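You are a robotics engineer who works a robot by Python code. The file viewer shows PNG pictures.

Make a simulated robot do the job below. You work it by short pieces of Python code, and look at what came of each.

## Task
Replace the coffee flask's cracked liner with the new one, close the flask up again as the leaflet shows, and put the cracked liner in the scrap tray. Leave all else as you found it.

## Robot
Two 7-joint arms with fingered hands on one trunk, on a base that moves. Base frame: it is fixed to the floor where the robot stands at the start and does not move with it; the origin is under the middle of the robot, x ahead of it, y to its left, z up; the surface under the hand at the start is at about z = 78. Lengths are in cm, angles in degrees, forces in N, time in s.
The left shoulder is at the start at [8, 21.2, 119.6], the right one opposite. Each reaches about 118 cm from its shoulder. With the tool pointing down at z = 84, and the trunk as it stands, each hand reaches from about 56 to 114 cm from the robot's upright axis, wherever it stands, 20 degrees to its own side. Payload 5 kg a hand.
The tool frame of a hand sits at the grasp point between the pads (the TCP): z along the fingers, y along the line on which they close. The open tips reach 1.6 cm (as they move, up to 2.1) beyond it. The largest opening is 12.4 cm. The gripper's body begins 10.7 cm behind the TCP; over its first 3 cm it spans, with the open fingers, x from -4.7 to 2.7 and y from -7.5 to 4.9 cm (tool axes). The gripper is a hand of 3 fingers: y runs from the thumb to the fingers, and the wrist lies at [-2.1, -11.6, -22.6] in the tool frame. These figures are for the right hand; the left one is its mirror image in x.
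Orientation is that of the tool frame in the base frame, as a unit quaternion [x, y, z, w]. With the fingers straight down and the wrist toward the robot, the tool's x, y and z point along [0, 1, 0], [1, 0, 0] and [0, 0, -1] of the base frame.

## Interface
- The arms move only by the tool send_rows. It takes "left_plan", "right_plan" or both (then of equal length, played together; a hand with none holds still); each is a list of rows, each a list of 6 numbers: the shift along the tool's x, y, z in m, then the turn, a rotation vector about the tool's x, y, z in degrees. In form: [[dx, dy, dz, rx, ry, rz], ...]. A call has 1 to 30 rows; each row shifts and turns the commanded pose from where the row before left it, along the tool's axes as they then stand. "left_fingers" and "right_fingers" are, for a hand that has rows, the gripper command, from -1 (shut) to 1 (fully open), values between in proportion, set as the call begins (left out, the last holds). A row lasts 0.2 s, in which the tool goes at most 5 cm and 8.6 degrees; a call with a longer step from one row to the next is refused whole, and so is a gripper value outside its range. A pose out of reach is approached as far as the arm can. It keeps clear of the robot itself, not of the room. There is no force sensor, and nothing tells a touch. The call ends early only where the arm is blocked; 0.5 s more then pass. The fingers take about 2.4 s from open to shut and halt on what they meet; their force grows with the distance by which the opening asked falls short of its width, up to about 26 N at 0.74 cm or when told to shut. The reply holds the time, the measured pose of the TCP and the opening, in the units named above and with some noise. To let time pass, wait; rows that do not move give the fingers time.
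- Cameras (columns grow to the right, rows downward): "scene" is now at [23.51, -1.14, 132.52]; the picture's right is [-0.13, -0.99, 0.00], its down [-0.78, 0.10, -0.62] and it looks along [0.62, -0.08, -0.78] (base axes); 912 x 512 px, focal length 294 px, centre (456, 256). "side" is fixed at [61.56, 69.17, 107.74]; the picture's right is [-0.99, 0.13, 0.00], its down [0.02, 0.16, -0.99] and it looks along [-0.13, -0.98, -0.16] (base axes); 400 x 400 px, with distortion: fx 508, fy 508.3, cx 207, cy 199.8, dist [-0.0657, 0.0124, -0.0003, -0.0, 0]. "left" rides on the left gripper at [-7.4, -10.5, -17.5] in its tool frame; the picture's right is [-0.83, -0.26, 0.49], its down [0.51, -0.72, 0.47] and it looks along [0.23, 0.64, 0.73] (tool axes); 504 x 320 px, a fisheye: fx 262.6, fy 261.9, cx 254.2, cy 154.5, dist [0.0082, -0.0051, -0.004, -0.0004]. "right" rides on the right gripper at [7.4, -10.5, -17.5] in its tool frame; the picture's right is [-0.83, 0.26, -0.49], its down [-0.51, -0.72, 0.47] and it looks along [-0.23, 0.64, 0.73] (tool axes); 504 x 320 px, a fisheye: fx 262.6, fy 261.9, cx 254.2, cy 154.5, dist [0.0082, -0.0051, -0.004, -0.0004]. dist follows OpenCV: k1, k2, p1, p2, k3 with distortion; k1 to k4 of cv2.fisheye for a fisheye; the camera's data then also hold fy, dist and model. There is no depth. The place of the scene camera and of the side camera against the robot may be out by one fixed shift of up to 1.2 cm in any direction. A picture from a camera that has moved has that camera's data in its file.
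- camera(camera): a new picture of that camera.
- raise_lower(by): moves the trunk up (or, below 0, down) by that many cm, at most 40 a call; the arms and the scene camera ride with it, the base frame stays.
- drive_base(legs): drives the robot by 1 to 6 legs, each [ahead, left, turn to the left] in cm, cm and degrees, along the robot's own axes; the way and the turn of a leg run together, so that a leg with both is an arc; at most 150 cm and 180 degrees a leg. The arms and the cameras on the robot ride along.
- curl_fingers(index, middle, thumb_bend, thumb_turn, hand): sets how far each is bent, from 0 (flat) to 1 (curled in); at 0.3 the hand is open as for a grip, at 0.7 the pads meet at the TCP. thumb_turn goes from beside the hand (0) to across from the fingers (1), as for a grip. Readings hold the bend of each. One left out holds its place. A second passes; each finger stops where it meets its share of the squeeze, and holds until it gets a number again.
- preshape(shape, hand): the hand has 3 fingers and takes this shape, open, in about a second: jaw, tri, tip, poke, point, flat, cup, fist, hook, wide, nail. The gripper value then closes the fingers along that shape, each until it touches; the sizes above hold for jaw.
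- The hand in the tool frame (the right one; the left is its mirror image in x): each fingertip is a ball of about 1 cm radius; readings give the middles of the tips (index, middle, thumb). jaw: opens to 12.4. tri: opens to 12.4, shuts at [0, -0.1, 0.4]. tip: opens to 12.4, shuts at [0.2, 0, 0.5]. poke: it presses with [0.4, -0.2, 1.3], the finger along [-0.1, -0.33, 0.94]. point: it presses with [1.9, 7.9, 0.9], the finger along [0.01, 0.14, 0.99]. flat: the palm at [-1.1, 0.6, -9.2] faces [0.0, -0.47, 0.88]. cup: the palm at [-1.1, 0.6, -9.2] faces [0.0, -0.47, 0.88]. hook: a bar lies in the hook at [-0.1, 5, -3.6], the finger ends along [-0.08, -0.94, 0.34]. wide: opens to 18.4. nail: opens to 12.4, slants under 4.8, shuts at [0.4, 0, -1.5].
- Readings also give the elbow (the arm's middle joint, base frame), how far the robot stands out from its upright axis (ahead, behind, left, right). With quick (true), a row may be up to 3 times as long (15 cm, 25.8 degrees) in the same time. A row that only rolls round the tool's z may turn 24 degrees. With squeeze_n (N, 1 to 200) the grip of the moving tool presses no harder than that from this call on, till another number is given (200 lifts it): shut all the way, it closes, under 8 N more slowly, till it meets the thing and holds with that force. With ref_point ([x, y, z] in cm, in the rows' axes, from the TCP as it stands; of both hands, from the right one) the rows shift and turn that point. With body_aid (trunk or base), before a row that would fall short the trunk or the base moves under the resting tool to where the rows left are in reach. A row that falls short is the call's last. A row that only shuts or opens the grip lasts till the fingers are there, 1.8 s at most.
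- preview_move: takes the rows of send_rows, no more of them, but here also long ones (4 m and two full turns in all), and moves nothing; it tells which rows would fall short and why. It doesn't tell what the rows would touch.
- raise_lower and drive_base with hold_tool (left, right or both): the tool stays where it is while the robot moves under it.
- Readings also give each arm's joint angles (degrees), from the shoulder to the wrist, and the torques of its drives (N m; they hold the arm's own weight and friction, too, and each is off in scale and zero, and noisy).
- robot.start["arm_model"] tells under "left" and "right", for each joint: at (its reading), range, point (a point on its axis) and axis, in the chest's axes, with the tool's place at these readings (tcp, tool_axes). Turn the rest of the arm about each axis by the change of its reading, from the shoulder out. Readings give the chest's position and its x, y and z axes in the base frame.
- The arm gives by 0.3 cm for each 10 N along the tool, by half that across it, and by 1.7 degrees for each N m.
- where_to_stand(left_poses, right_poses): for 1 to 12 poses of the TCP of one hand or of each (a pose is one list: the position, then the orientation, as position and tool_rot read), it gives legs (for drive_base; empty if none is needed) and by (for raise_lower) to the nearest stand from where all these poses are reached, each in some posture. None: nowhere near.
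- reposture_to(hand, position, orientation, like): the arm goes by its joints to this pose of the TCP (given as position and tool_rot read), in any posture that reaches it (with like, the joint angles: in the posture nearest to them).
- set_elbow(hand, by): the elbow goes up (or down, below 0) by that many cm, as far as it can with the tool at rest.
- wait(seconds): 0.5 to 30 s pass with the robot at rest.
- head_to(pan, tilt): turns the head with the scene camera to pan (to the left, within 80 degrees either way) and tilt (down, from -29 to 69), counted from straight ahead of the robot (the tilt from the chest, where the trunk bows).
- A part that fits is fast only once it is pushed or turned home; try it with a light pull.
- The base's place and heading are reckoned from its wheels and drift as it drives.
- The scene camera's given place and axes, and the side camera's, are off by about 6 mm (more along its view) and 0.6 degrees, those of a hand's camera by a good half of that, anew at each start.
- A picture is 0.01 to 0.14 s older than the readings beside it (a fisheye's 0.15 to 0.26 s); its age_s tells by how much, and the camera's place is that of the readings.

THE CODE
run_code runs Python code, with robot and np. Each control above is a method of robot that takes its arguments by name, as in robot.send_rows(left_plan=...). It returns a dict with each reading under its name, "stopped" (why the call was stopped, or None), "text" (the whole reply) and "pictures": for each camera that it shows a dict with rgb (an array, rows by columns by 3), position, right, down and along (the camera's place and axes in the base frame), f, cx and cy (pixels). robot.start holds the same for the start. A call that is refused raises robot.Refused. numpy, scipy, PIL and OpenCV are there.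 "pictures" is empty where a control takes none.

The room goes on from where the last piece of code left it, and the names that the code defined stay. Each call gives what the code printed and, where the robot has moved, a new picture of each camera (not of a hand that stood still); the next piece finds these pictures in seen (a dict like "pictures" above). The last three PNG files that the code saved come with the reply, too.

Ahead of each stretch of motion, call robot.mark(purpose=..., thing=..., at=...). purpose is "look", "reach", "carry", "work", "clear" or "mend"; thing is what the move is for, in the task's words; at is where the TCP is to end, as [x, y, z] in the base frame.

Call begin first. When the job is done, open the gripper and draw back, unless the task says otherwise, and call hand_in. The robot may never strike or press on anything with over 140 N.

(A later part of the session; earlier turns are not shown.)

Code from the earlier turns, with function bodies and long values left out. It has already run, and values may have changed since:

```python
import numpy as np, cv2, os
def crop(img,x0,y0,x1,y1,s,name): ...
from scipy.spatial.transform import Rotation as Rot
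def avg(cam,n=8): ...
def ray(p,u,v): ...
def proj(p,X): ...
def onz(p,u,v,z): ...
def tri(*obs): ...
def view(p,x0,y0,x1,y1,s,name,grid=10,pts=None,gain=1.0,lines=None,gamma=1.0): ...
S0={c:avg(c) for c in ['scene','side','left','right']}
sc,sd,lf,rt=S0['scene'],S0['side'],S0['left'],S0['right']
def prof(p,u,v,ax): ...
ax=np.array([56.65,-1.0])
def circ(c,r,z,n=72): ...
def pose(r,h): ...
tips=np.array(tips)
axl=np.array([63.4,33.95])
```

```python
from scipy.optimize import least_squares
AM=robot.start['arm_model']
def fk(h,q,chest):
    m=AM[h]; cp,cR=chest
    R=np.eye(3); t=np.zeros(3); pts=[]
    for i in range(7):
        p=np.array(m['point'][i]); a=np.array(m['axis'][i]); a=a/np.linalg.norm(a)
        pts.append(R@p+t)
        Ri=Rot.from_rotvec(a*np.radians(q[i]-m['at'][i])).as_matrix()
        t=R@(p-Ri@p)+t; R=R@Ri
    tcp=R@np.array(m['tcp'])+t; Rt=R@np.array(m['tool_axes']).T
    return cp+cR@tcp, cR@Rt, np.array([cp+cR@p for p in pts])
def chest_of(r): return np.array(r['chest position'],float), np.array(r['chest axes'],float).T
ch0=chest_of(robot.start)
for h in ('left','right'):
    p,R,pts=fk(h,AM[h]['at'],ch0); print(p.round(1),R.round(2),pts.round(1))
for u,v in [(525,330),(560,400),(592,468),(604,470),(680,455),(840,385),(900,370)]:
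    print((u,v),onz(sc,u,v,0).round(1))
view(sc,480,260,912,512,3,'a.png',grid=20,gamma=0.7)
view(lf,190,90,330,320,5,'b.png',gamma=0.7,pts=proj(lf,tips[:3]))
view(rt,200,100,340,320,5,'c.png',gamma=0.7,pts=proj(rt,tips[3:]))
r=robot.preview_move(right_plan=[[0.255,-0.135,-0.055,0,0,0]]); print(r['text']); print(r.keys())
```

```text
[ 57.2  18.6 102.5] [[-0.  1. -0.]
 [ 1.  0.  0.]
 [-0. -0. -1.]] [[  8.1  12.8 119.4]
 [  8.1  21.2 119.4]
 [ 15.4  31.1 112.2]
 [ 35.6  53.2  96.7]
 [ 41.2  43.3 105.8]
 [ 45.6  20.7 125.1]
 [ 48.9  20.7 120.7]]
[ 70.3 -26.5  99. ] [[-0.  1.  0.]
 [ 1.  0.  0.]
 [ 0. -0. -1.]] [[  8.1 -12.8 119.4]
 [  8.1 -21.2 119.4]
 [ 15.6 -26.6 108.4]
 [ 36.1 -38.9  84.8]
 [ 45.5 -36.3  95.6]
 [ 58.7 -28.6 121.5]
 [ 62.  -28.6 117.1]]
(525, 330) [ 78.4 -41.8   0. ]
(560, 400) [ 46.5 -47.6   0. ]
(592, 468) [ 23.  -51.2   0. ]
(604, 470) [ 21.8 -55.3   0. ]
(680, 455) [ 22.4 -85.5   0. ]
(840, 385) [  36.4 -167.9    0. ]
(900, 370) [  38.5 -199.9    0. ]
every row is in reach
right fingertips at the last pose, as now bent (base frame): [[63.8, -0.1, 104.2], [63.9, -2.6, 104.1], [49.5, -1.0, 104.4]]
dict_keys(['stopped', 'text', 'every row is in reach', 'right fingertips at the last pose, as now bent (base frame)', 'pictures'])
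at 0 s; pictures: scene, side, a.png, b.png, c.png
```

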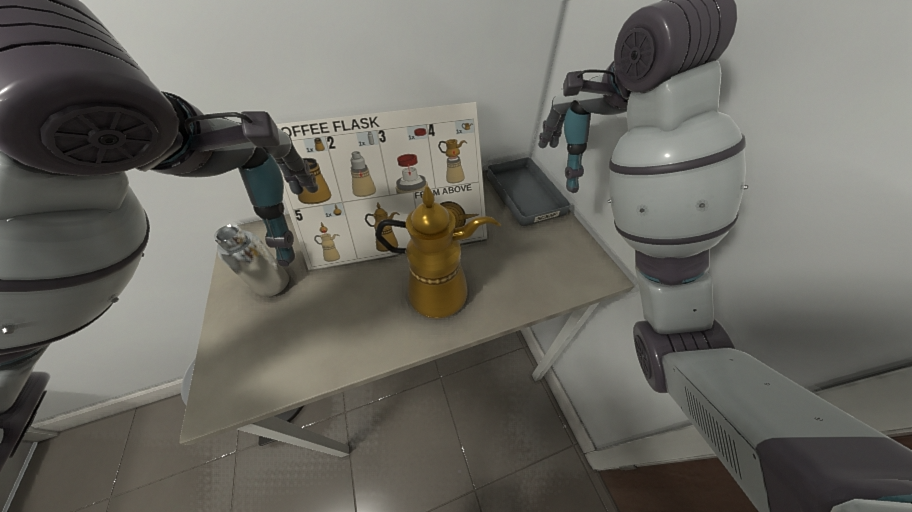

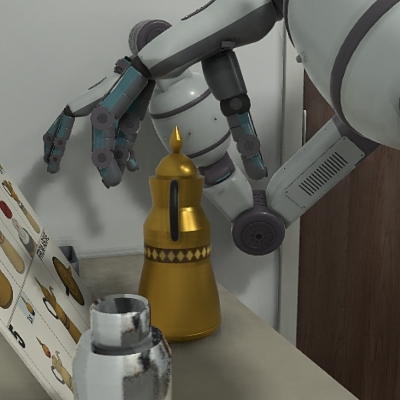

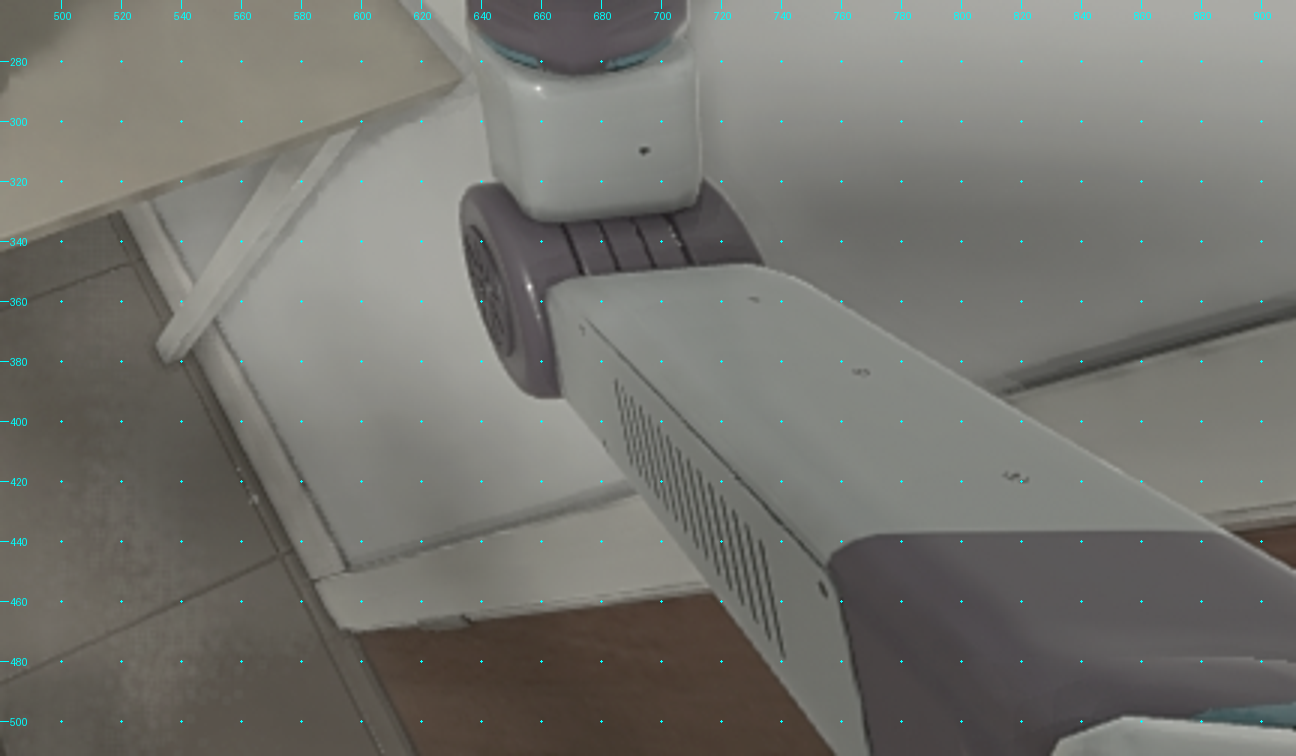

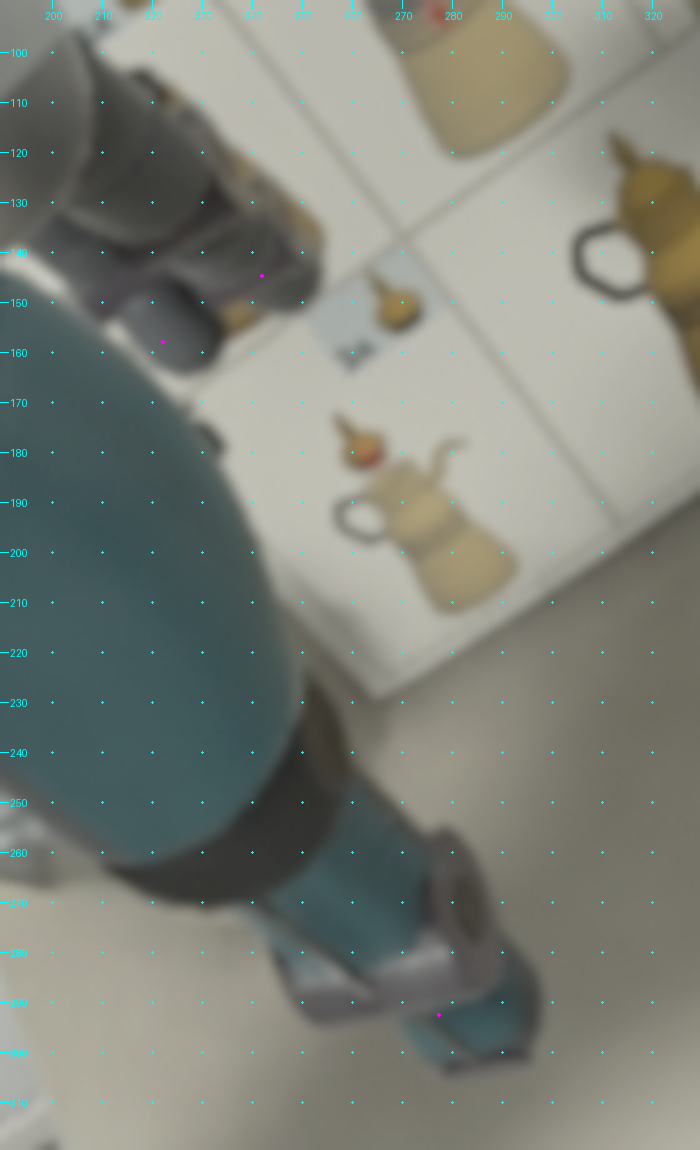

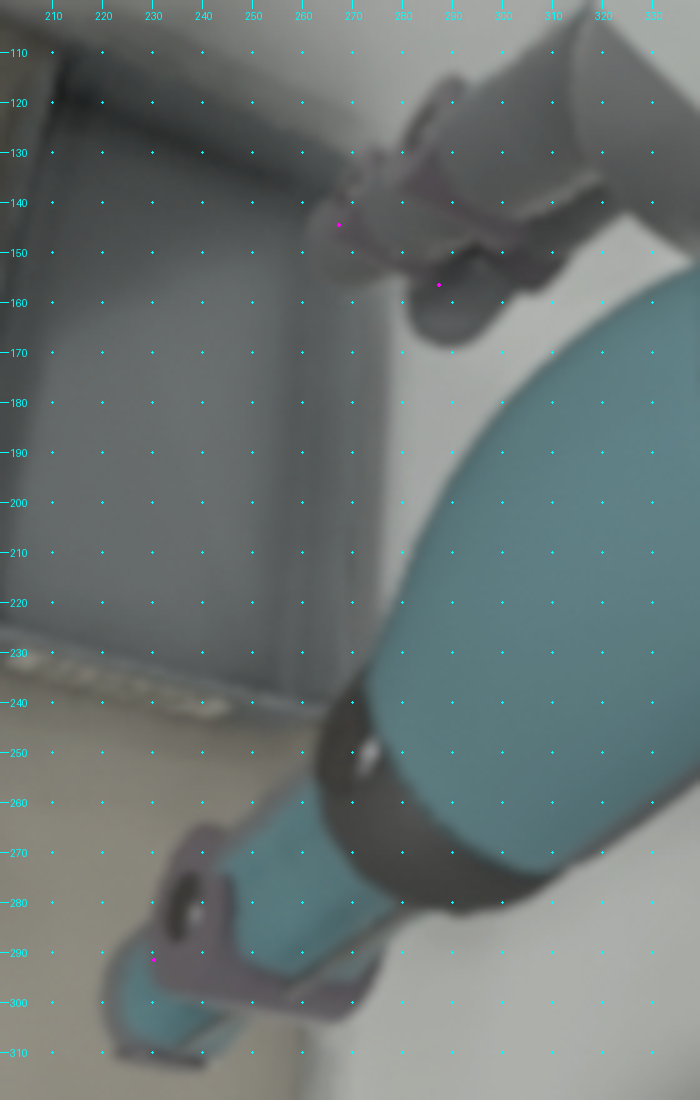

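```python
def Rdown(yaw):
    return (Rot.from_euler('z',yaw,degrees=True)*Rot.from_matrix(np.array([[0,1,0],[1,0,0],[0,0,-1.]]).T))
def ik(h,p,R,q0,chest,w=1e-3,qref=None):
    rg=np.array(AM[h]['range']); lo,hi=rg[:,0]-0.3,rg[:,1]+0.3
    q0=np.clip(np.array(q0,float),lo+1e-3,hi-1e-3); qref=q0 if qref is None else np.array(qref,float)
    Rm=R.as_matrix()
    def f(q):
        a,b,_=fk(h,q,chest)
        u,_,vt=np.linalg.svd(b@Rm.T)
        return np.r_[a-p,30*Rot.from_matrix(u@vt).as_rotvec(),w*(q-qref)]
    s=least_squares(f,q0,bounds=(lo,hi),max_nfev=60)
    return s.x,np.linalg.norm(s.fun[:6])
def walld(P): # distance from right wall
    P=np.atleast_2d(P); return -0.186*(P[:,0]-46.5)+0.983*(P[:,1]+48)
def chest_at(dx,dy,yaw,dz):
    Rz=Rot.from_euler('z',yaw,degrees=True).as_matrix()
    return Rz@ch0[0]+np.array([dx,dy,dz]),Rz@ch0[1]
qR=AM['right']['at']; qL=AM['left']['at']
import time
t0=time.time()
for st in [(0,0,0,0),(0,0,0,17),(-5,10,11,0),(-5,10,11,17)]:
    ch=chest_at(*st); print('stand',st)
    for name,p,yaw in [('lidup',(56.7,-1,111),0),('lidup',(56.7,-1,111),30),('lid',(56.7,-1,104.5),20),('head',(56.7,-1,97),0),('head',(56.7,-1,97),25),('park',(60,-22,85),10),('tray',(81,-29,95),0),('tray',(81,-29,102),0)]:
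        q,e=ik('right',np.array(p,float),Rdown(yaw),qR,ch,w=3e-3)
        _,_,pts=fk('right',q,ch)
        print('  ',name,p,yaw,'err %.2f'%e,q.round(0),'elbow',pts[3].round(0),'wall %.1f'%walld(pts[3])[0])
print(time.time()-t0)
```

```text
stand (0, 0, 0, 0)
   lidup (56.7, -1, 111) 0 err 0.01 [ 113.   31.  -61.  133.   63. -115.   85.] elbow [ 50. -43. 116.] wall 3.8
   lidup (56.7, -1, 111) 30 err 0.00 [  93.   24.  -37.  132.   59. -115.   45.] elbow [ 49. -39. 101.] wall 8.5
   lid (56.7, -1, 104.5) 20 err 0.00 [  87.   26.  -42.  135.   48. -115.   53.] elbow [ 46. -40.  97.] wall 7.9
   head (56.7, -1, 97) 0 err 0.01 [  91.   30.  -60.  136.   40. -115.   78.] elbow [ 46. -43. 100.] wall 5.2
   head (56.7, -1, 97) 25 err 0.00 [  69.   19.  -34.  136.   33. -115.   33.] elbow [ 39. -35.  85.] wall 14.6
   park (60, -22, 85) 10 err 0.00 [  41.   22.   -4.  134.   24. -102.   12.] elbow [ 20. -39.  77.] wall 13.6
   tray (81, -29, 95) 0 err 0.00 [  69.   22.   -6.  104.   22. -102.   11.] elbow [ 39. -38.  87.] wall 10.9
   tray (81, -29, 102) 0 err 0.00 [  75.   22.   -7.  104.   23. -108.   12.] elbow [ 42. -38.  90.] wall 10.2
stand (0, 0, 0, 17)
   lidup (56.7, -1, 111) 0 err 0.01 [  84.   29.  -58.  136.   33. -115.   73.] elbow [ 44. -42. 112.] wall 6.3
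   lidup (56.7, -1, 111) 30 err 0.00 [  60.   12.  -27.  135.   27. -115.   17.] elbow [ 34. -29.  97.] wall 20.9
   lid (56.7, -1, 104.5) 20 err 0.00 [  52.   12.  -30.  135.   14. -110.   21.] elbow [ 28. -29.  94.] wall 21.7
   head (56.7, -1, 97) 0 err 0.00 [  44.   11.  -35.  131.   -5. -106.   35.] elbow [ 22. -29.  91.] wall 23.6
   head (56.7, -1, 97) 25 err 0.00 [ 44.  15. -30. 131.  14. -98.  16.] elbow [ 22. -32.  92.] wall 20.3
   park (60, -22, 85) 10 err 0.00 [ 28.  22.  -8. 123.  18. -79.   9.] elbow [ 10. -39.  92.] wall 15.8
   tray (81, -29, 95) 0 err 0.00 [ 56.  21.  -7. 100.  19. -85.  10.] elbow [ 31. -38.  97.] wall 13.2
   tray (81, -29, 102) 0 err 0.00 [ 60.  21.  -7. 102.  20. -92.  11.] elbow [ 34. -38.  99.] wall 12.1
stand (-5, 10, 11, 0)
   lidup (56.7, -1, 111) 0 err 0.00 [  96.   54.  -39.  136.   62. -115.   70.] elbow [ 42. -40. 110.] wall 8.4
   lidup (56.7, -1, 111) 30 err 0.00 [  79.   42.  -13.  133.   64. -115.   33.] elbow [ 42. -34.  98.] wall 14.2
   lid (56.7, -1, 104.5) 20 err 0.00 [  70.   41.  -13.  137.   52. -115.   38.] elbow [ 38. -34.  93.] wall 15.1
   head (56.7, -1, 97) 0 err 0.00 [  65.   44.  -24.  140.   36. -115.   57.] elbow [ 35. -36.  92.] wall 13.5
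   head (56.7, -1, 97) 25 err 0.00 [  55.   28.   -4.  138.   39. -115.   19.] elbow [ 32. -27.  83.] wall 23.2
   park (60, -22, 85) 10 err 0.00 [  35.   24.   24.  128.   32. -101.   -2.] elbow [ 17. -28.  77.] wall 24.7
   tray (81, -29, 95) 0 err 0.00 [ 63.  34.  11.  97.  28. -98.   3.] elbow [ 36. -32.  89.] wall 17.9
   tray (81, -29, 102) 0 err 0.00 [  70.   36.    9.   97.   29. -104.    4.] elbow [ 39. -32.  92.] wall 17.0
stand (-5, 10, 11, 17)
   lidup (56.7, -1, 111) 0 err 0.00 [  58.   38.  -19.  139.   29. -115.   50.] elbow [ 33. -34. 104.] wall 16.7
   lidup (56.7, -1, 111) 30 err 0.00 [  51.   23.    0.  137.   37. -114.    8.] elbow [ 29. -24.  96.] wall 27.2
   lid (56.7, -1, 104.5) 20 err 0.00 [  42.   22.   -3.  137.   25. -107.   13.] elbow [ 23. -25.  94.] wall 27.4
   head (56.7, -1, 97) 0 err 0.00 [  35.   20.   -9.  135.    6. -102.   28.] elbow [ 17. -24.  92.] wall 29.5
   head (56.7, -1, 97) 25 err 0.00 [ 34.  23.  -3. 133.  26. -95.   7.] elbow [ 17. -26.  93.] wall 26.9
   park (60, -22, 85) 10 err 0.00 [ 22.  21.  19. 118.  28. -78.  -5.] elbow [  7. -28.  92.] wall 27.3
   tray (81, -29, 95) 0 err 0.00 [ 51.  31.  11.  93.  26. -81.   1.] elbow [ 29. -30.  99.] wall 20.5
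   tray (81, -29, 102) 0 err 0.00 [ 55.  32.  12.  95.  27. -89.   2.] elbow [ 32. -31. 101.] wall 19.4
4.3164966106414795
at 0 s; pictures: none, as the robot has not moved
```

```python
CAL={c:np.zeros(6) for c in ['scene','side','left','right']}
def fix(p,cam,x=None):
    x=CAL[cam] if x is None else x
    M=np.stack([p['right'],p['down'],p['along']],1)
    q=dict(p); M2=M@Rot.from_rotvec(np.radians(x[:3])).as_matrix()
    q['position']=np.array(p['position'])+M@x[3:]
    q['right'],q['down'],q['along']=M2[:,0],M2[:,1],M2[:,2]
    return q
KN=[]  # cam, pic, X, u, v, sigma
for i,uv in enumerate([(312,186.5),(295.7,188),(284.7,257.3),(542.2,143.3),(553.2,142.8),(572,186.5)]): KN.append(('scene',sc,tips[i],*uv,0.7))
for i,uv in [(1,(111,176.3)),(2,(255.3,170)),(5,(132.2,165.2)),(3,(52.7,167))]: KN.append(('side',sd,tips[i],*uv,0.8))
for i,uv,s in [(0,(246,144.3),1.5),(1,(225.5,156),1.2),(2,(284.5,291),2.5)]: KN.append(('left',lf,tips[i],*uv,s))
for i,uv,s in [(3,(269.3,148),1.5),(4,(289.3,160.5),1.0),(5,(233,299),2.5)]: KN.append(('right',rt,tips[i],*uv,s))
UN={'tip':[('scene',sc,426.3,186.0,1),('side',sd,175.8,126,0.7),('left',lf,456.2,57,1)],
    'bulb':[('scene',sc,427.8,197.5,0.7),('side',sd,175.5,141.5,0.7),('left',lf,454.7,77.5,1)],
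    'lBR':[('scene',sc,486.3,238.7,0.7),('right',rt,115.8,211.5,1)],
    'lBL':[('scene',sc,308,269.5,0.7),('left',lf,265.5,229.5,1)],
    'mouth':[('scene',sc,226.5,232.5,1),('side',sd,119.5,303.5,1)],
    'trayFL':[('scene',sc,523,216.5,1),('right',rt,185,223,1.5)]}
def bundle():
    cams=list(CAL); names=list(UN)
    X0=[tri(*[(p,u,v) for c,p,u,v,s in UN[n]])[0] for n in names]
    def f(x):
        C={c:x[6*i:6*i+6] for i,c in enumerate(cams)}; out=[]
        for c in cams:
            s=np.array([.45,.45,.45,.7,.7,.9]) if c in('scene','side') else np.array([.3,.3,.3,.25,.25,.35])
            out+=list(C[c]/s)
        for c,p,X,u,v,s in KN: out+=list((proj(fix(p,c,C[c]),X)[0]-[u,v])/s)
        for j,n in enumerate(names):
            for c,p,u,v,s in UN[n]: out+=list((proj(fix(p,c,C[c]),x[24+3*j:27+3*j])[0]-[u,v])/s)
        return np.array(out)
    s=least_squares(f,np.r_[np.zeros(24),np.ravel(X0)])
    for i,c in enumerate(cams): CAL[c]=s.x[6*i:6*i+6]; print(c,CAL[c].round(2))
    for j,n in enumerate(names): print(n,s.x[24+3*j:27+3*j].round(2))
    print('res',s.fun[24:].round(1))
bundle()
scf,sdf,lff,rtf=[fix(S0[c],c) for c in ['scene','side','left','right']]
```

```text
scene [-0.3  -0.   -0.11 -0.85 -0.14 -0.11]
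side [-0.02  0.1  -0.07 -0.11 -0.07  0.17]
left [-0.02 -0.11  0.06 -0.3   0.11 -0.04]
right [ 0.21 -0.09  0.07 -0.14 -0.29  0.22]
tip [ 56.67  -0.54 106.56]
bulb [ 56.71  -0.56 104.44]
lBR [ 70.58 -14.11  77.94]
lBL [66.19 27.7  78.52]
mouth [63.24 34.64 94.87]
trayFL [ 73.   -23.5   81.98]
res [-0.3  0.2 -0.   0.4  0.1 -1.   0.1  0.5  0.4 -0.3 -0.3 -0.5  0.1 -0.1
  0.2  0.4 -0.1 -0.3  0.4  0.5 -0.3 -0.5  0.   0.7 -0.9 -0.1 -0.1  0.3
  0.1 -0.2 -0.1 -0.6  0.1  0.1 -0.3 -0.3  0.1  0.2 -0.2  0.4 -0.1 -0.
  0.1 -0.2  0.   0.  -0.  -0.  -0.1  0.   0.1 -0.1 -0.   0.4 -0.1 -0.1
  0.6  0.2 -0.3 -0.4]
at 0 s; pictures: none, as the robot has not moved
```

```python
def bil(img,uv):
    g=img.astype(np.float32)
    return cv2.remap(g,uv[:,0].astype(np.float32).reshape(-1,1),uv[:,1].astype(np.float32).reshape(-1,1),cv2.INTER_LINEAR).reshape(len(uv),-1)
def fitcirc(obs,c0,r0,z0,fixr=False,fixz=False,fixc=False):
    # obs: list of (pic,[(u,v)...]) points lying on a horizontal circle
    def un(x): return (c0 if fixc else x[:2]),(r0 if fixr else x[2]),(z0 if fixz else x[3])
    def f(x):
        c,r,z=un(x); out=[]
        for p,pts in obs:
            C=proj(p,circ(c,r,z,720))
            A=C[:-1];B=C[1:];D=B-A
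            for q in pts:
                t=np.clip(((q-A)*D).sum(1)/(D*D).sum(1),0,1); d=np.linalg.norm(A+t[:,None]*D-q,axis=1); out.append(d.min())
        return np.r_[out,1e-3*(x-np.r_[c0,r0,z0])]
    s=least_squares(f,np.r_[c0,r0,z0]); c,r,z=un(s.x)
    return np.round(c,2),round(float(r),2),round(float(z),2),s.fun[:-4].round(1)
ax=np.array([56.7,-0.55])
PROF=[(0.9,104.45),(2.9,100.1),(3.84,99.55),(3.33,95.85),(4.72,92.9),(4.72,90.25),(4.72,88.25),(6.22,79.2),(6.1,78.2)]
L=lambda p,c,pr:[proj(p,circ(c,r,z)) for r,z in pr]
view(sdf,120,110,250,350,5,'a.png',lines=L(sdf,ax,PROF),grid=0,gamma=0.7)
view(scf,360,170,520,330,7,'b.png',lines=L(scf,ax,PROF),grid=0,gamma=0.7)
axl=np.array([63.24,34.64])
PL=[(2.1,94.8),(2.1,92.3),(3.1,91.8),(3.55,90),(3.55,79),(3.3,78.2)]
view(scf,190,200,320,320,8,'c.png',lines=L(scf,axl,PL),grid=0,gamma=0.7)
for n,(u,v) in dict(tFL=(181,441),tFR=(633.5,285.5),tBL=(219,226),tBR=(531,162),lBL=(308,269.5),lBR=(486.3,239),trayFLb=(522,225),trayFRb=(568,212)).items():
    print(n,onz(scf,u,v,78.2).round(1))
print([onz(scf,u,v,82.2).round(1) for u,v in [(523,216.5),(569,205),(529,157),(488,165.5)]])
for u,v in [(533,330),(563,400),(596,448)]: print(onz(scf,u,v,7).round(1))
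```

```text
tFL [34.9 41.8 78.2]
tFR [ 52.9 -43.3  78.2]
tBL [83.4 52.7 78.2]
tBR [100.  -34.1  78.2]
lBL [66.5 27.8 78.2]
lBR [ 70.3 -14.   78.2]
trayFLb [ 73.8 -24.   78.2]
trayFRb [ 76.9 -37.5  78.2]
[array([ 72.9, -23.3,  82.2]), array([ 75.4, -35.9,  82.2]), array([ 96.9, -31.8,  82.2]), array([ 94.4, -18.9,  82.2])]
[ 74.5 -42.3   7. ]
[ 44.7 -45.6   7. ]
[ 27.9 -51.7   7. ]
at 0 s; pictures: a.png, b.png, c.png
```

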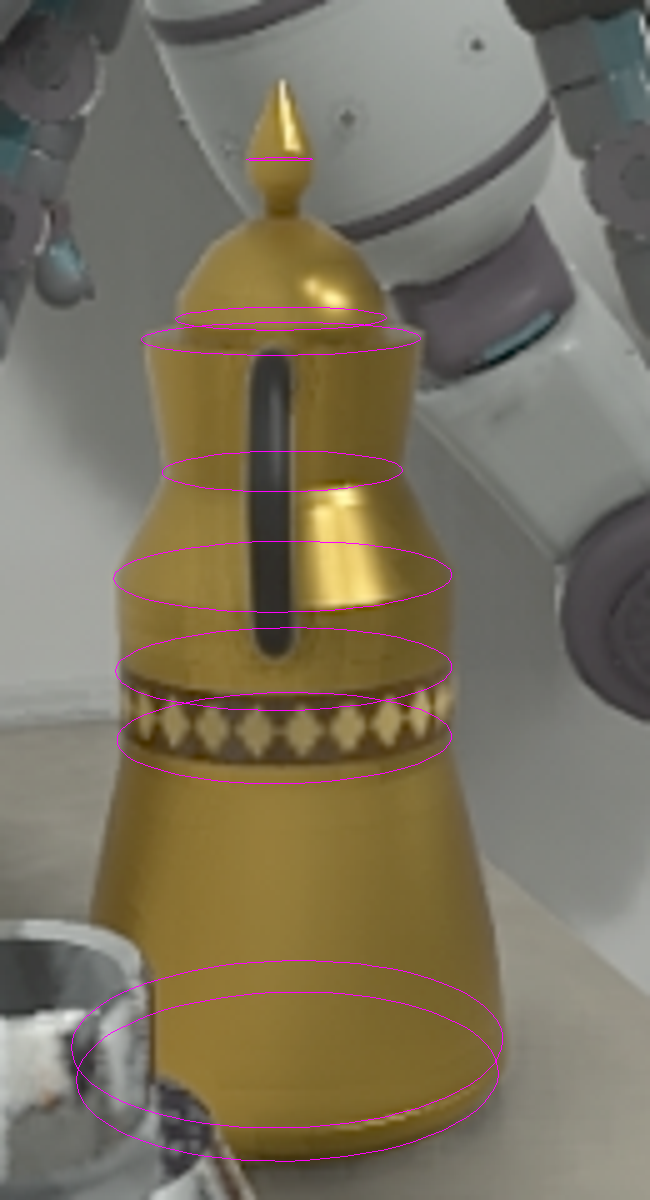

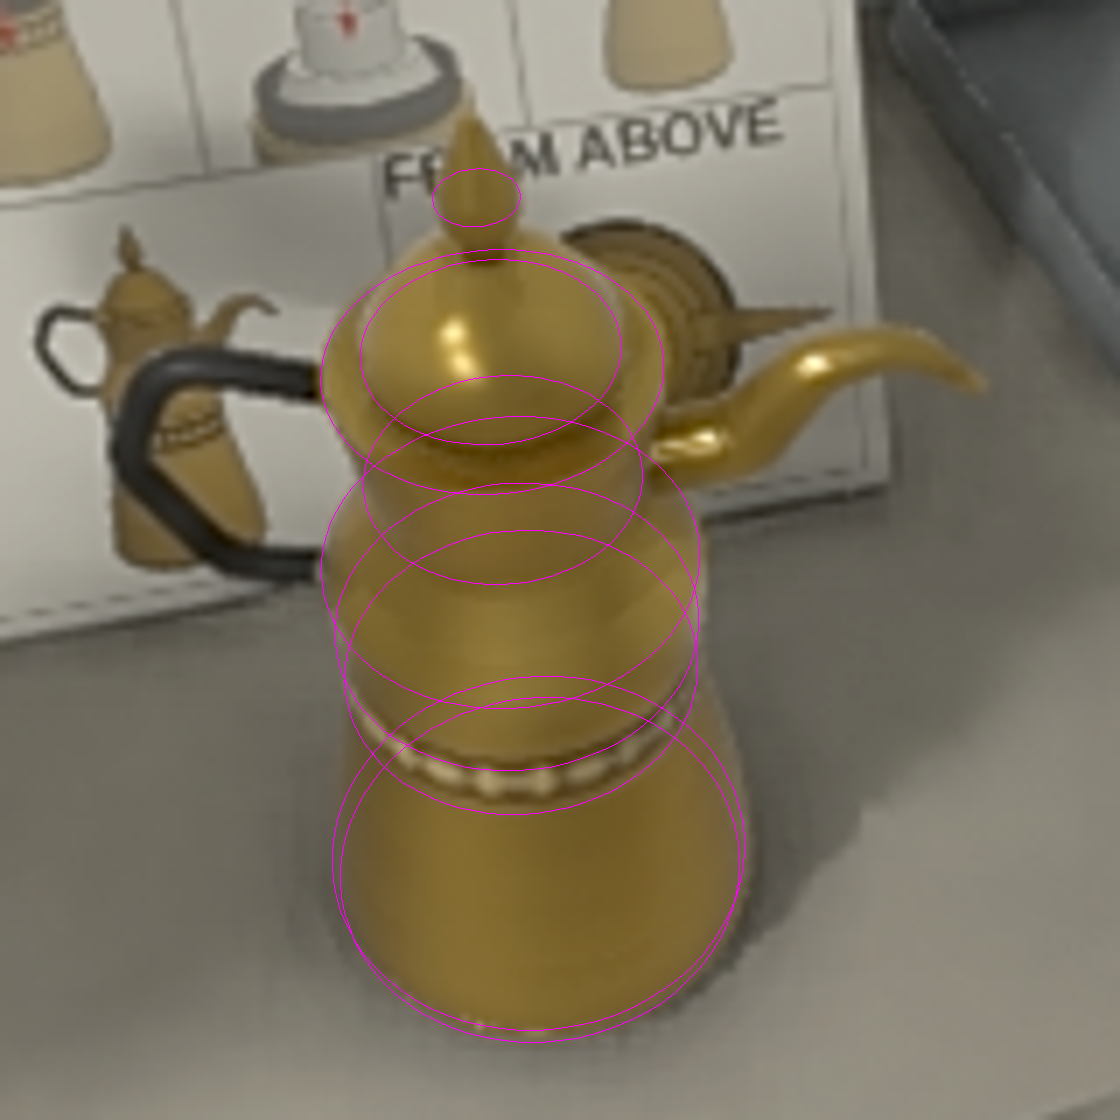

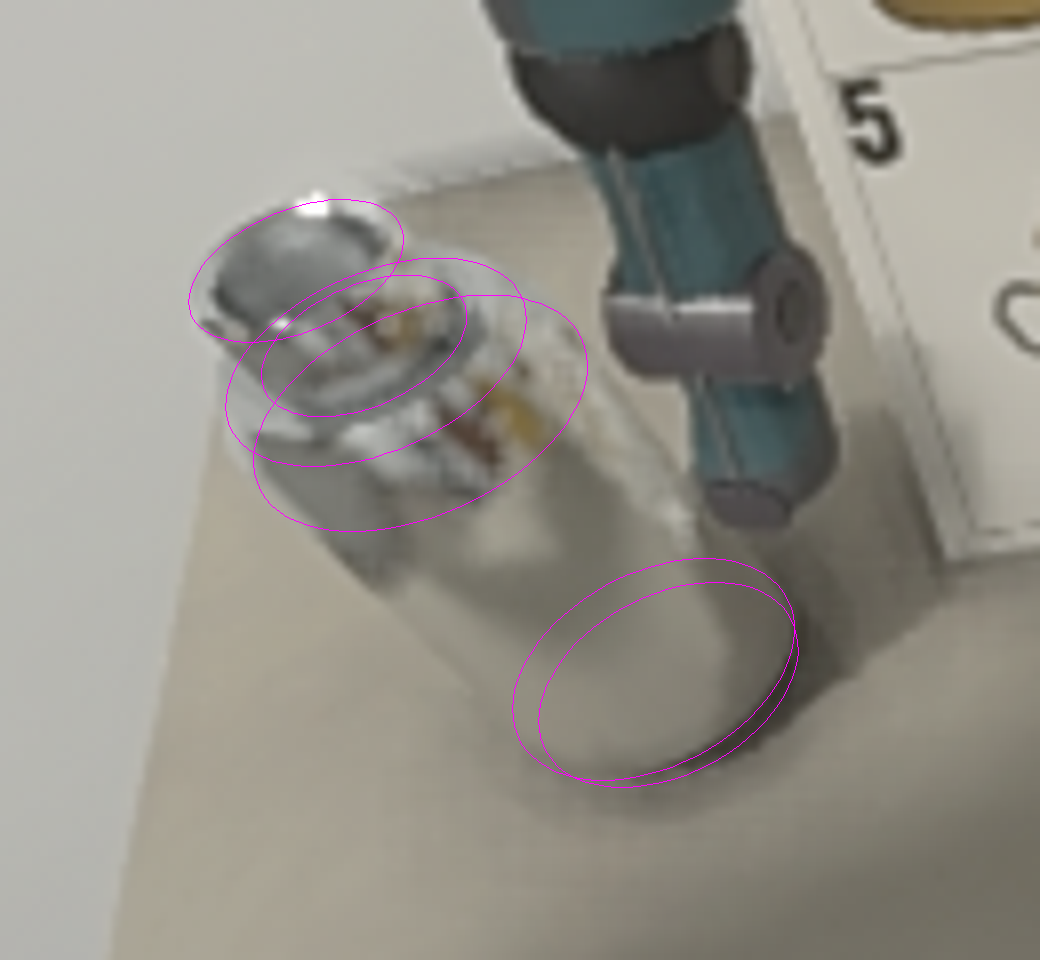

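```python
robot.mark(purpose='reach',thing='lid of the coffee flask',at=[56.7,-0.65,104.4])
r=robot.raise_lower(by=16)
print(r['text'])
```

```text
time: 2.5
left_position: [57.29, 18.54, 118.43]
left_tool_rot: [0.708, 0.707, -0.001, -0.001]
left_width: 12.38
left_shape: jaw
left_bend: [0.3, 0.3, 0.3, 0.97]
left_fingertips: [[-0.92, 7.17, 0.42], [1.55, 7.21, 0.59], [0.05, -7.24, 0.25]]
left_joint angles: [56.8, 42.2, -30.4, 131.9, 44.3, -110.1, 50.9]
left_joint torques: [30.32, 8.67, 12.78, 4.85, -0.71, 0.63, 0.21]
left_elbow: [30.23, 52.07, 113.66]
right_position: [70.28, -26.48, 115.06]
right_tool_rot: [0.707, 0.707, 0.0, 0.001]
right_width: 12.39
right_shape: jaw
right_bend: [0.3, 0.3, 0.3, 0.97]
right_fingertips: [[0.89, 7.05, 0.43], [-1.58, 7.15, 0.44], [0.03, -7.25, 0.24]]
right_joint angles: [48.7, 24.3, -9.4, 112.1, 25.5, -107.6, 17.9]
right_joint torques: [26.19, 4.89, 8.74, 5.65, -0.12, 1.22, -0.02]
right_elbow: [31.65, -40.39, 104.42]
trunk travel left (down, up): [-55.0, 1.3]
robot x, y, heading: [0.03, 0.01, -0.1]
stands out: [79.9, 26.0, 61.2, 48.8]
chest position: [-0.21, 0.02, 136.96]
chest axes: [[0.9837, 0.0, -0.18], [0.0, 1.0, 0.0], [0.18, 0.0, 0.9837]]
head pan, tilt: [-7.6, 51.6]
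at 2 s; pictures: scene, right, left, side
```

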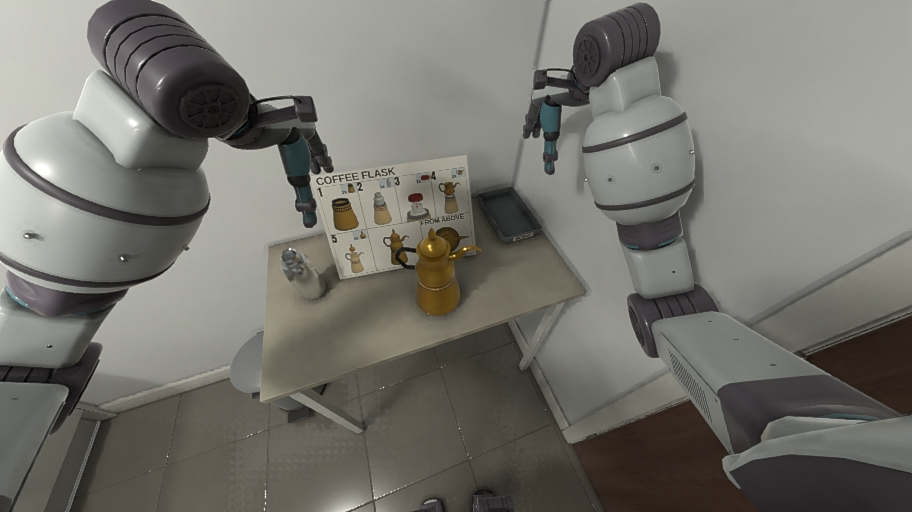

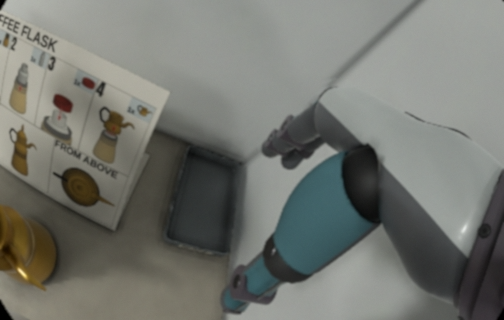

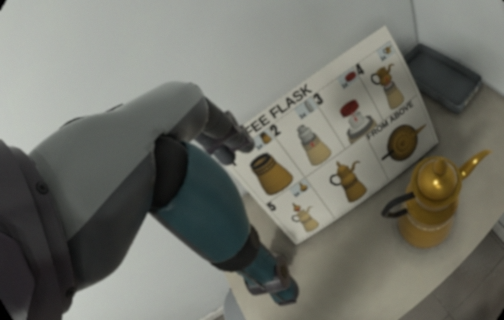

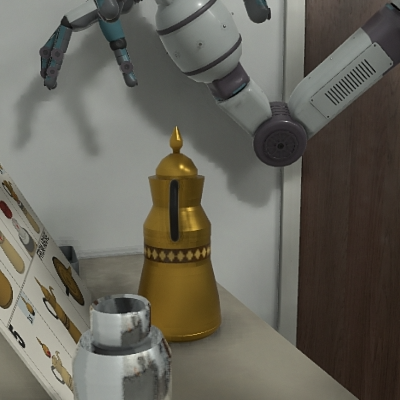

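```python
r1=r
S1={c:avg(c,6) for c in ['scene','side','left','right']}
sc1,sd1,lf1,rt1=[fix(S1[c],c) for c in ['scene','side','left','right']]
tips1=[]
for h in ('left','right'):
    p,R=pose(r1,h); tips1+=list(p+R.apply(r1[h+'_fingertips']))
tips1=np.array(tips1)
view(sc1,270,120,570,330,5,'a.png',lines=L(sc1,ax,PROF)+L(sc1,axl,PL),pts=proj(sc1,tips1),gamma=0.8)
view(sc1,480,260,700,512,5,'b.png',grid=20,gamma=0.7)
view(rt1,0,120,260,320,5,'c.png',lines=L(rt1,ax,PROF),gamma=0.7)
print(sc1['position'])
```

```text
[ 13.68710396  -0.3076494  151.49377691]
at 2 s; pictures: a.png, b.png, c.png
```

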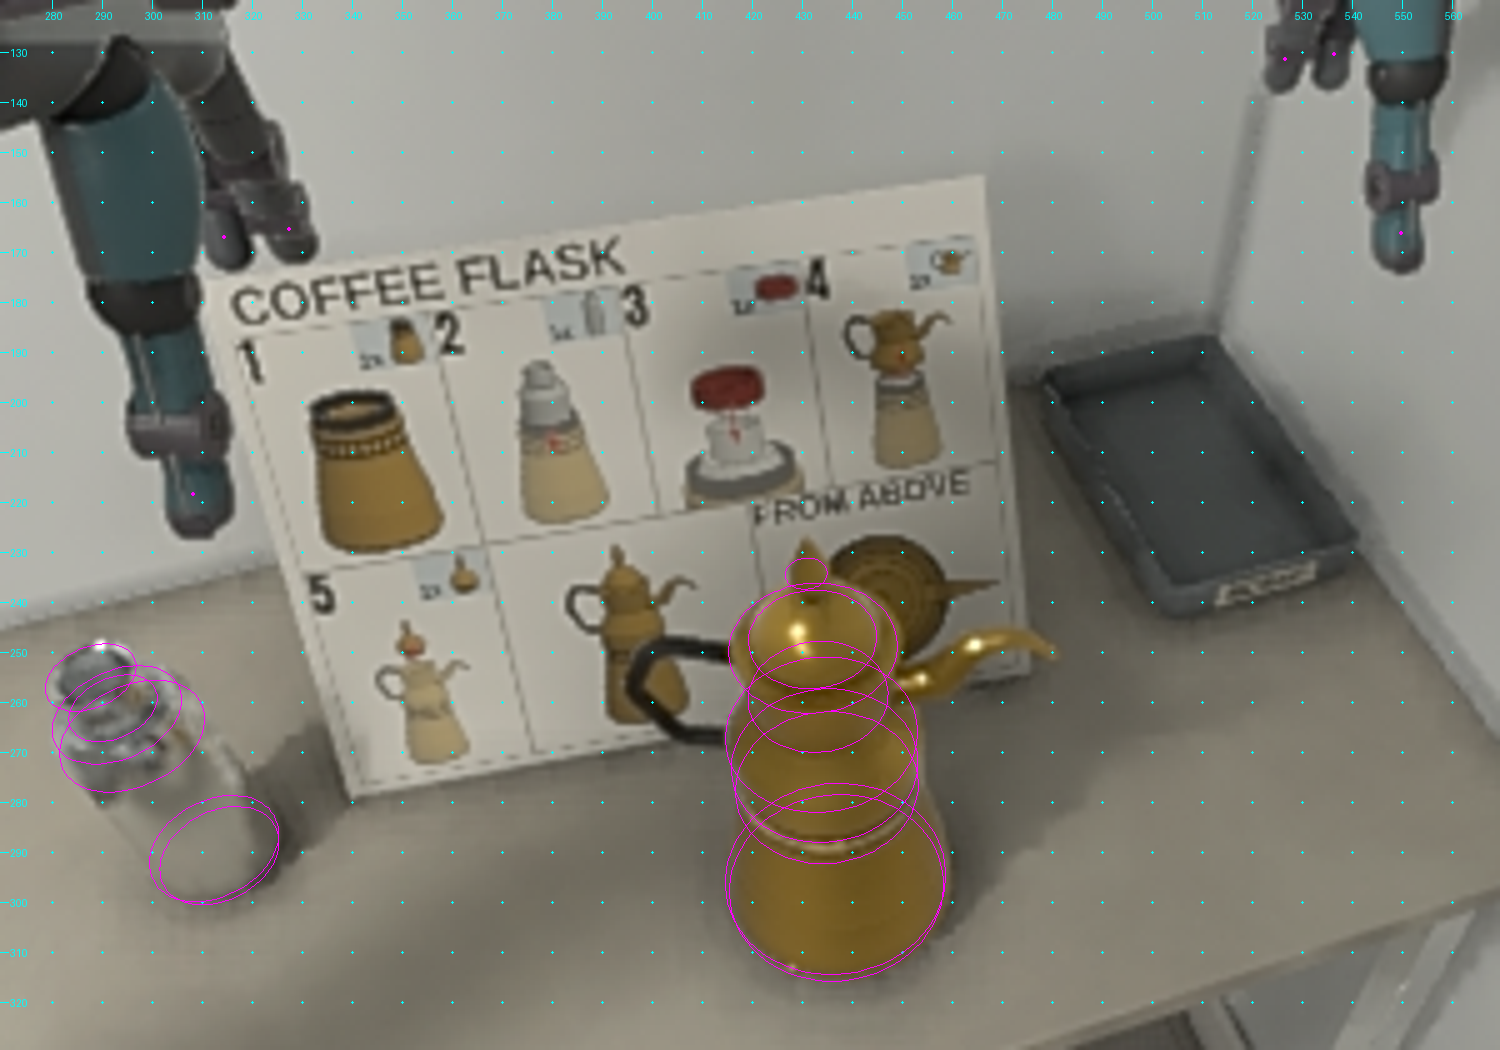

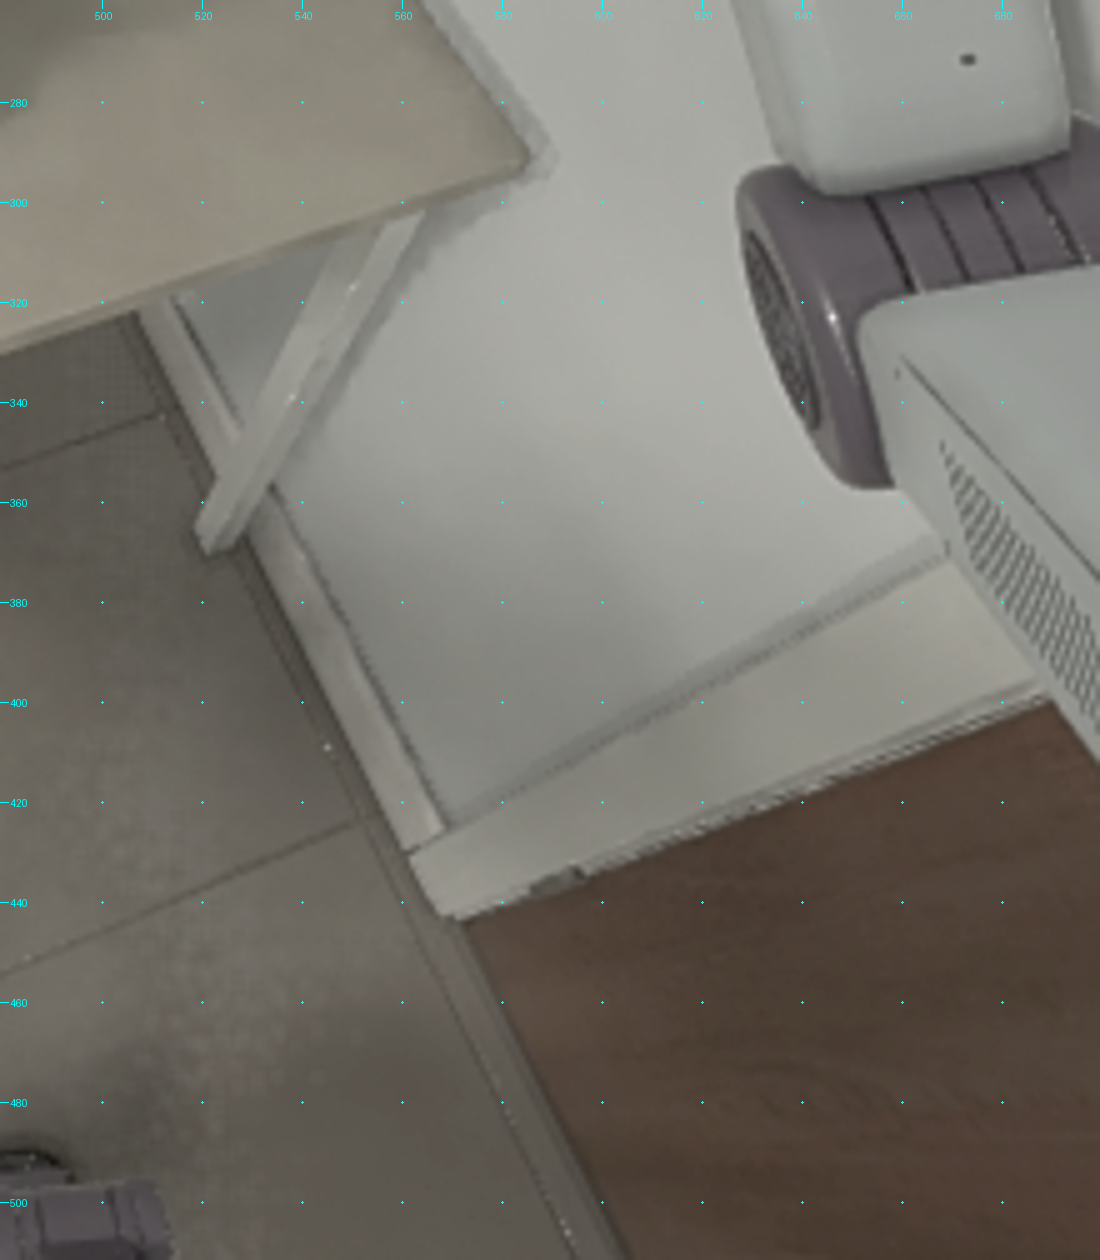

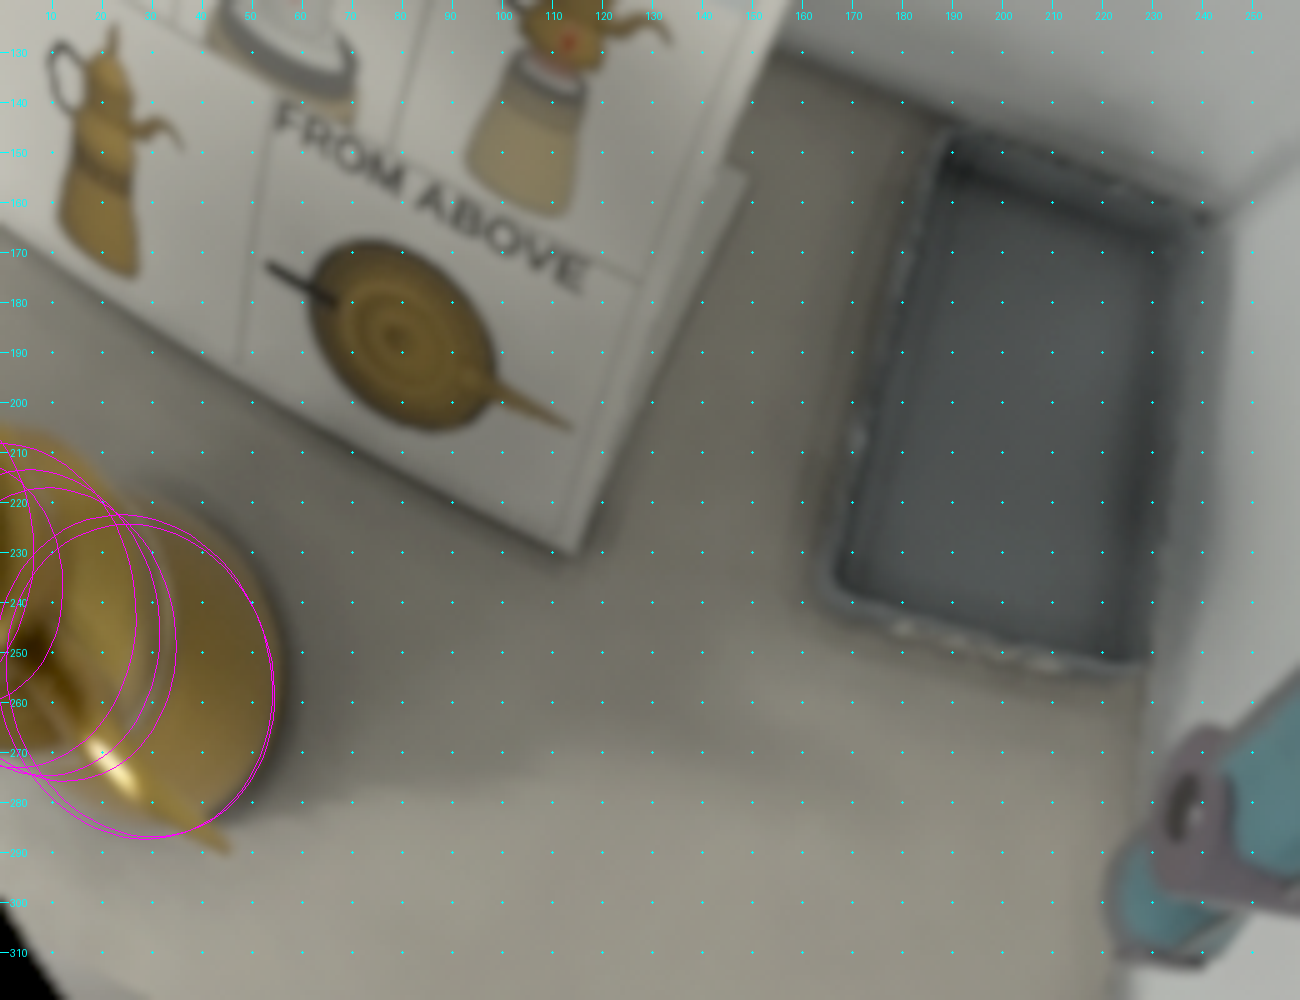

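```python
for u,v in [(507,323),(561.5,430),(568,443),(573,444),(606,511)]: print(onz(sc1,u,v,0).round(1))
for n,(u,v) in dict(tFR=(585.5,291.5)).items(): print(n,onz(sc1,u,v,78.3).round(1))
print('trayFL',tri((sc1,504,237.5),(rt1,165.5,239),(rtf,185,223),(scf,523,216.5)))
print('trayFR',tri((sc1,540.8,227),(rt1,229,253),(scf,569,205)))
print('trayBL',tri((sc1,478,194.5),(rt1,187.5,145),(rtf,211,110),(scf,488,165.5)))
print('trayBR',tri((sc1,512.5,186.5),(rt1,243,163),(scf,529,157)))
print('lBR',tri((sc1,475.3,254),(rt1,114.5,230.5),(rtf,115.8,211.5),(scf,486.3,238.7)))
print('spout tip',tri((sc1,481,251),(rt1,45.5,290),(scf,500.5,224.5)))
ch1=chest_of(r1)
def track(h,q,poses,chs,w=2e-3):
    out=[]
    for (p,R),ch in zip(poses,chs):
        q,e=ik(h,p,R,q,ch,w=w); out.append((q,e,fk(h,q,ch)[2]))
    return out
from scipy.spatial.transform import Slerp
for h in ('right','left'):
    p0,R0=pose(robot.start,h); p1,R1=pose(r1,h)
    ts=np.linspace(0,1,8)[1:]; sl=Slerp([0,1],Rot.from_matrix([ch0[1],ch1[1]]))
    o=track(h,AM[h]['at'],[(p0+(p1-p0)*t,R0) for t in ts],[(ch0[0]+(ch1[0]-ch0[0])*t,sl(t).as_matrix()) for t in ts])
    print(h,o[-1][0].round(1),o[-1][2][3].round(1),r1[h+'_joint angles'],r1[h+'_elbow'])
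```

```text
[ 80.6 -37.8   0. ]
[ 27.1 -49.8   0. ]
[ 22.  -50.9   0. ]
[ 21.3 -53.    0. ]
[ -1.6 -57.5   0. ]
tFR [ 52.6 -43.2  78.3]
trayFL (array([ 73.75599251, -23.7132361 ,  81.08984153]), [0.09, 0.43, 0.45, 0.14])
trayFR (array([ 78.07680169, -37.67293984,  79.50979134]), [0.06, 0.07, 0.1])
trayBL (array([ 95.81350142, -18.93666814,  81.03554731]), [0.47, 0.97, 0.52, 0.39])
trayBR (array([102.74088332, -34.07448891,  77.90368697]), [0.65, 0.63, 0.34])
lBR (array([ 70.95213851, -14.04417334,  77.61131864]), [0.13, 0.48, 0.27, 0.17])
spout tip (array([ 55.58829476, -11.64985238,  98.51733097]), [0.15, 0.21, 0.12])
right [  48.3   21.7   -7.2  112.1   22.8 -108.7   15. ] [ 32.  -38.4 103.6] [48.7, 24.3, -9.4, 112.1, 25.5, -107.6, 17.9] [31.65, -40.39, 104.42]
left [  59.8   45.5  -34.8  131.9   46.6 -107.1   53.9] [ 30.3  53.9 116.1] [56.8, 42.2, -30.4, 131.9, 44.3, -110.1, 50.9] [30.23, 52.07, 113.66]
at 2 s; pictures: none, as the robot has not moved
```

```python
print('leg',onz(sc1,361,432,0).round(1),'stool',onz(sc1,300,420,0).round(1),'left furn',onz(sc1,100,420,0).round(1),onz(sc1,78,500,0).round(1))
view(sc1,200,330,600,512,3.5,'a.png',grid=20,gamma=0.6)
def Rside(yaw,pitch):
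    y=np.radians(yaw);p=np.radians(pitch)
    z=np.array([np.cos(y)*np.cos(p),np.sin(y)*np.cos(p),-np.sin(p)]); yy=np.array([-np.sin(y),np.cos(y),0]); x=np.cross(yy,z)
    return Rot.from_matrix(np.stack([x,yy,z],1))
def walld(P):
    P=np.atleast_2d(P); return -0.205*(P[:,0]-27.1)+0.979*(P[:,1]+49.8)
def lin(a,b,n):
    sl=Slerp([0,1],Rot.concatenate([a[1],b[1]]))
    return [(np.array(a[0])+(np.array(b[0])-np.array(a[0]))*t,sl(t)) for t in np.linspace(0,1,n+1)[1:]]
ch=(ch1[0]+[0,12,0],ch1[1])
cur=(pose(r1,'right')[0]+[0,12,0],pose(r1,'right')[1]); q=r1['right_joint angles']
for name,p,yaw in [('lidup',(56.7,-.65,111),15),('lid',(56.7,-.65,104.4),15),('parklid',(54,-23,83),5),('head',(56.7,-.65,97),15),('parkhead',(64,-27,85),15),('parkring',(53,-14,79.5),10),('linerup',(56.7,-.65,110),15),('tray',(81,-29,95),-10)]:
    nx=(np.array(p,float),Rdown(yaw)); o=track('right',q,lin(cur,nx,4),[ch]*4); q,e,pts=o[-1]; cur=nx
    print(name,'%.2f'%e,q.round(0),pts[3].round(0),'wall elbow %.1f wrist %.1f'%tuple(walld(pts[[3,5]])))
cur=(pose(r1,'left')[0]+[0,12,0],pose(r1,'left')[1]); q=r1['left_joint angles']
for name,p,R in [('pre',(48,8,87),Rside(-45,15)),('hold',(57.2,-1.2,86),Rside(-45,15)),('pre',(48,8,87),Rside(-45,15)),('linerpre',(63,34.6,102),Rdown(-10)),('liner',(63,34.6,94),Rdown(-10)),('over',(56.7,-.65,110),Rdown(-30)),('in',(56.7,-.65,95),Rdown(-30))]:
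    nx=(np.array(p,float),R); print('   rot',np.degrees((cur[1].inv()*R).magnitude()).round()); o=track('left',q,lin(cur,nx,8),[ch]*8); q,e,pts=o[-1]; cur=nx
    print(name,'%.2f'%e,q.round(0),'elbow',pts[3].round(0),'wrist',pts[5].round(0))
```

```text
leg [37.9 38.9  0. ] stool [46.4 66.7  0. ] left furn [ 58.2 156.7   0. ] [ 28.8 148.4   0. ]
lidup 0.00 [  39.   20.  -17.  131.   27. -112.   20.] [ 27. -24.  98.] wall elbow 25.0 wrist 39.3
lid 0.00 [  32.   21.  -18.  130.   24. -104.   19.] [ 21. -26.  96.] wall elbow 24.9 wrist 39.3
parklid 0.00 [  3.  31.   1. 117.  28. -70.   8.] [  0. -34.  96.] wall elbow 20.8 wrist 20.0
head 0.00 [ 24.  20. -18. 127.  19. -95.  15.] [ 16. -25.  93.] wall elbow 27.0 wrist 39.3
parkhead 0.00 [ 18.  33.  -0. 102.  40. -70.  -8.] [ 10. -35.  97.] wall elbow 17.6 wrist 12.0
parkring 0.00 [  3.  23.  -4. 118.  20. -70.   5.] [ -0. -28.  92.] wall elbow 27.1 wrist 28.0
linerup 0.00 [  37.   15.  -14.  131.   23. -113.   15.] [ 25. -21.  97.] wall elbow 28.5 wrist 39.3
tray 0.00 [ 42.  23.  -2.  85.  17. -80.   9.] [ 28. -28. 101.] wall elbow 21.4 wrist 11.6
   rot 86.0
pre 0.00 [-19.  -6. -19. 118. -43. -15. 110.] elbow [-19.  27.  94.] wrist [24. 16. 91.]
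   rot 0.0
hold 0.00 [ -8. -17. -19. 104. -48. -14. 108.] elbow [-9. 18. 92.] wrist [33.  6. 90.]
   rot 0.0
pre 0.00 [-19.  -6. -19. 118. -43. -15. 110.] elbow [-19.  27.  94.] wrist [24. 16. 91.]
   rot 91.0
linerpre 0.00 [ 46.  51. -38. 121.  41. -79.  39.] elbow [ 22.  69. 112.] wrist [ 52.  39. 125.]
   rot 0.0
liner 0.00 [ 40.  51. -41. 117.  35. -72.  39.] elbow [ 20.  69. 110.] wrist [ 52.  39. 117.]
   rot 20.0
over 0.00 [ 62.  16. -55. 119.  34. -98.  42.] elbow [ 40.  44. 109.] wrist [ 48.   7. 133.]
   rot 0.0
in 0.00 [ 52.  20. -61. 114.  24. -84.  40.] elbow [ 34.  46. 103.] wrist [ 48.   7. 118.]
at 2 s; pictures: a.png
```

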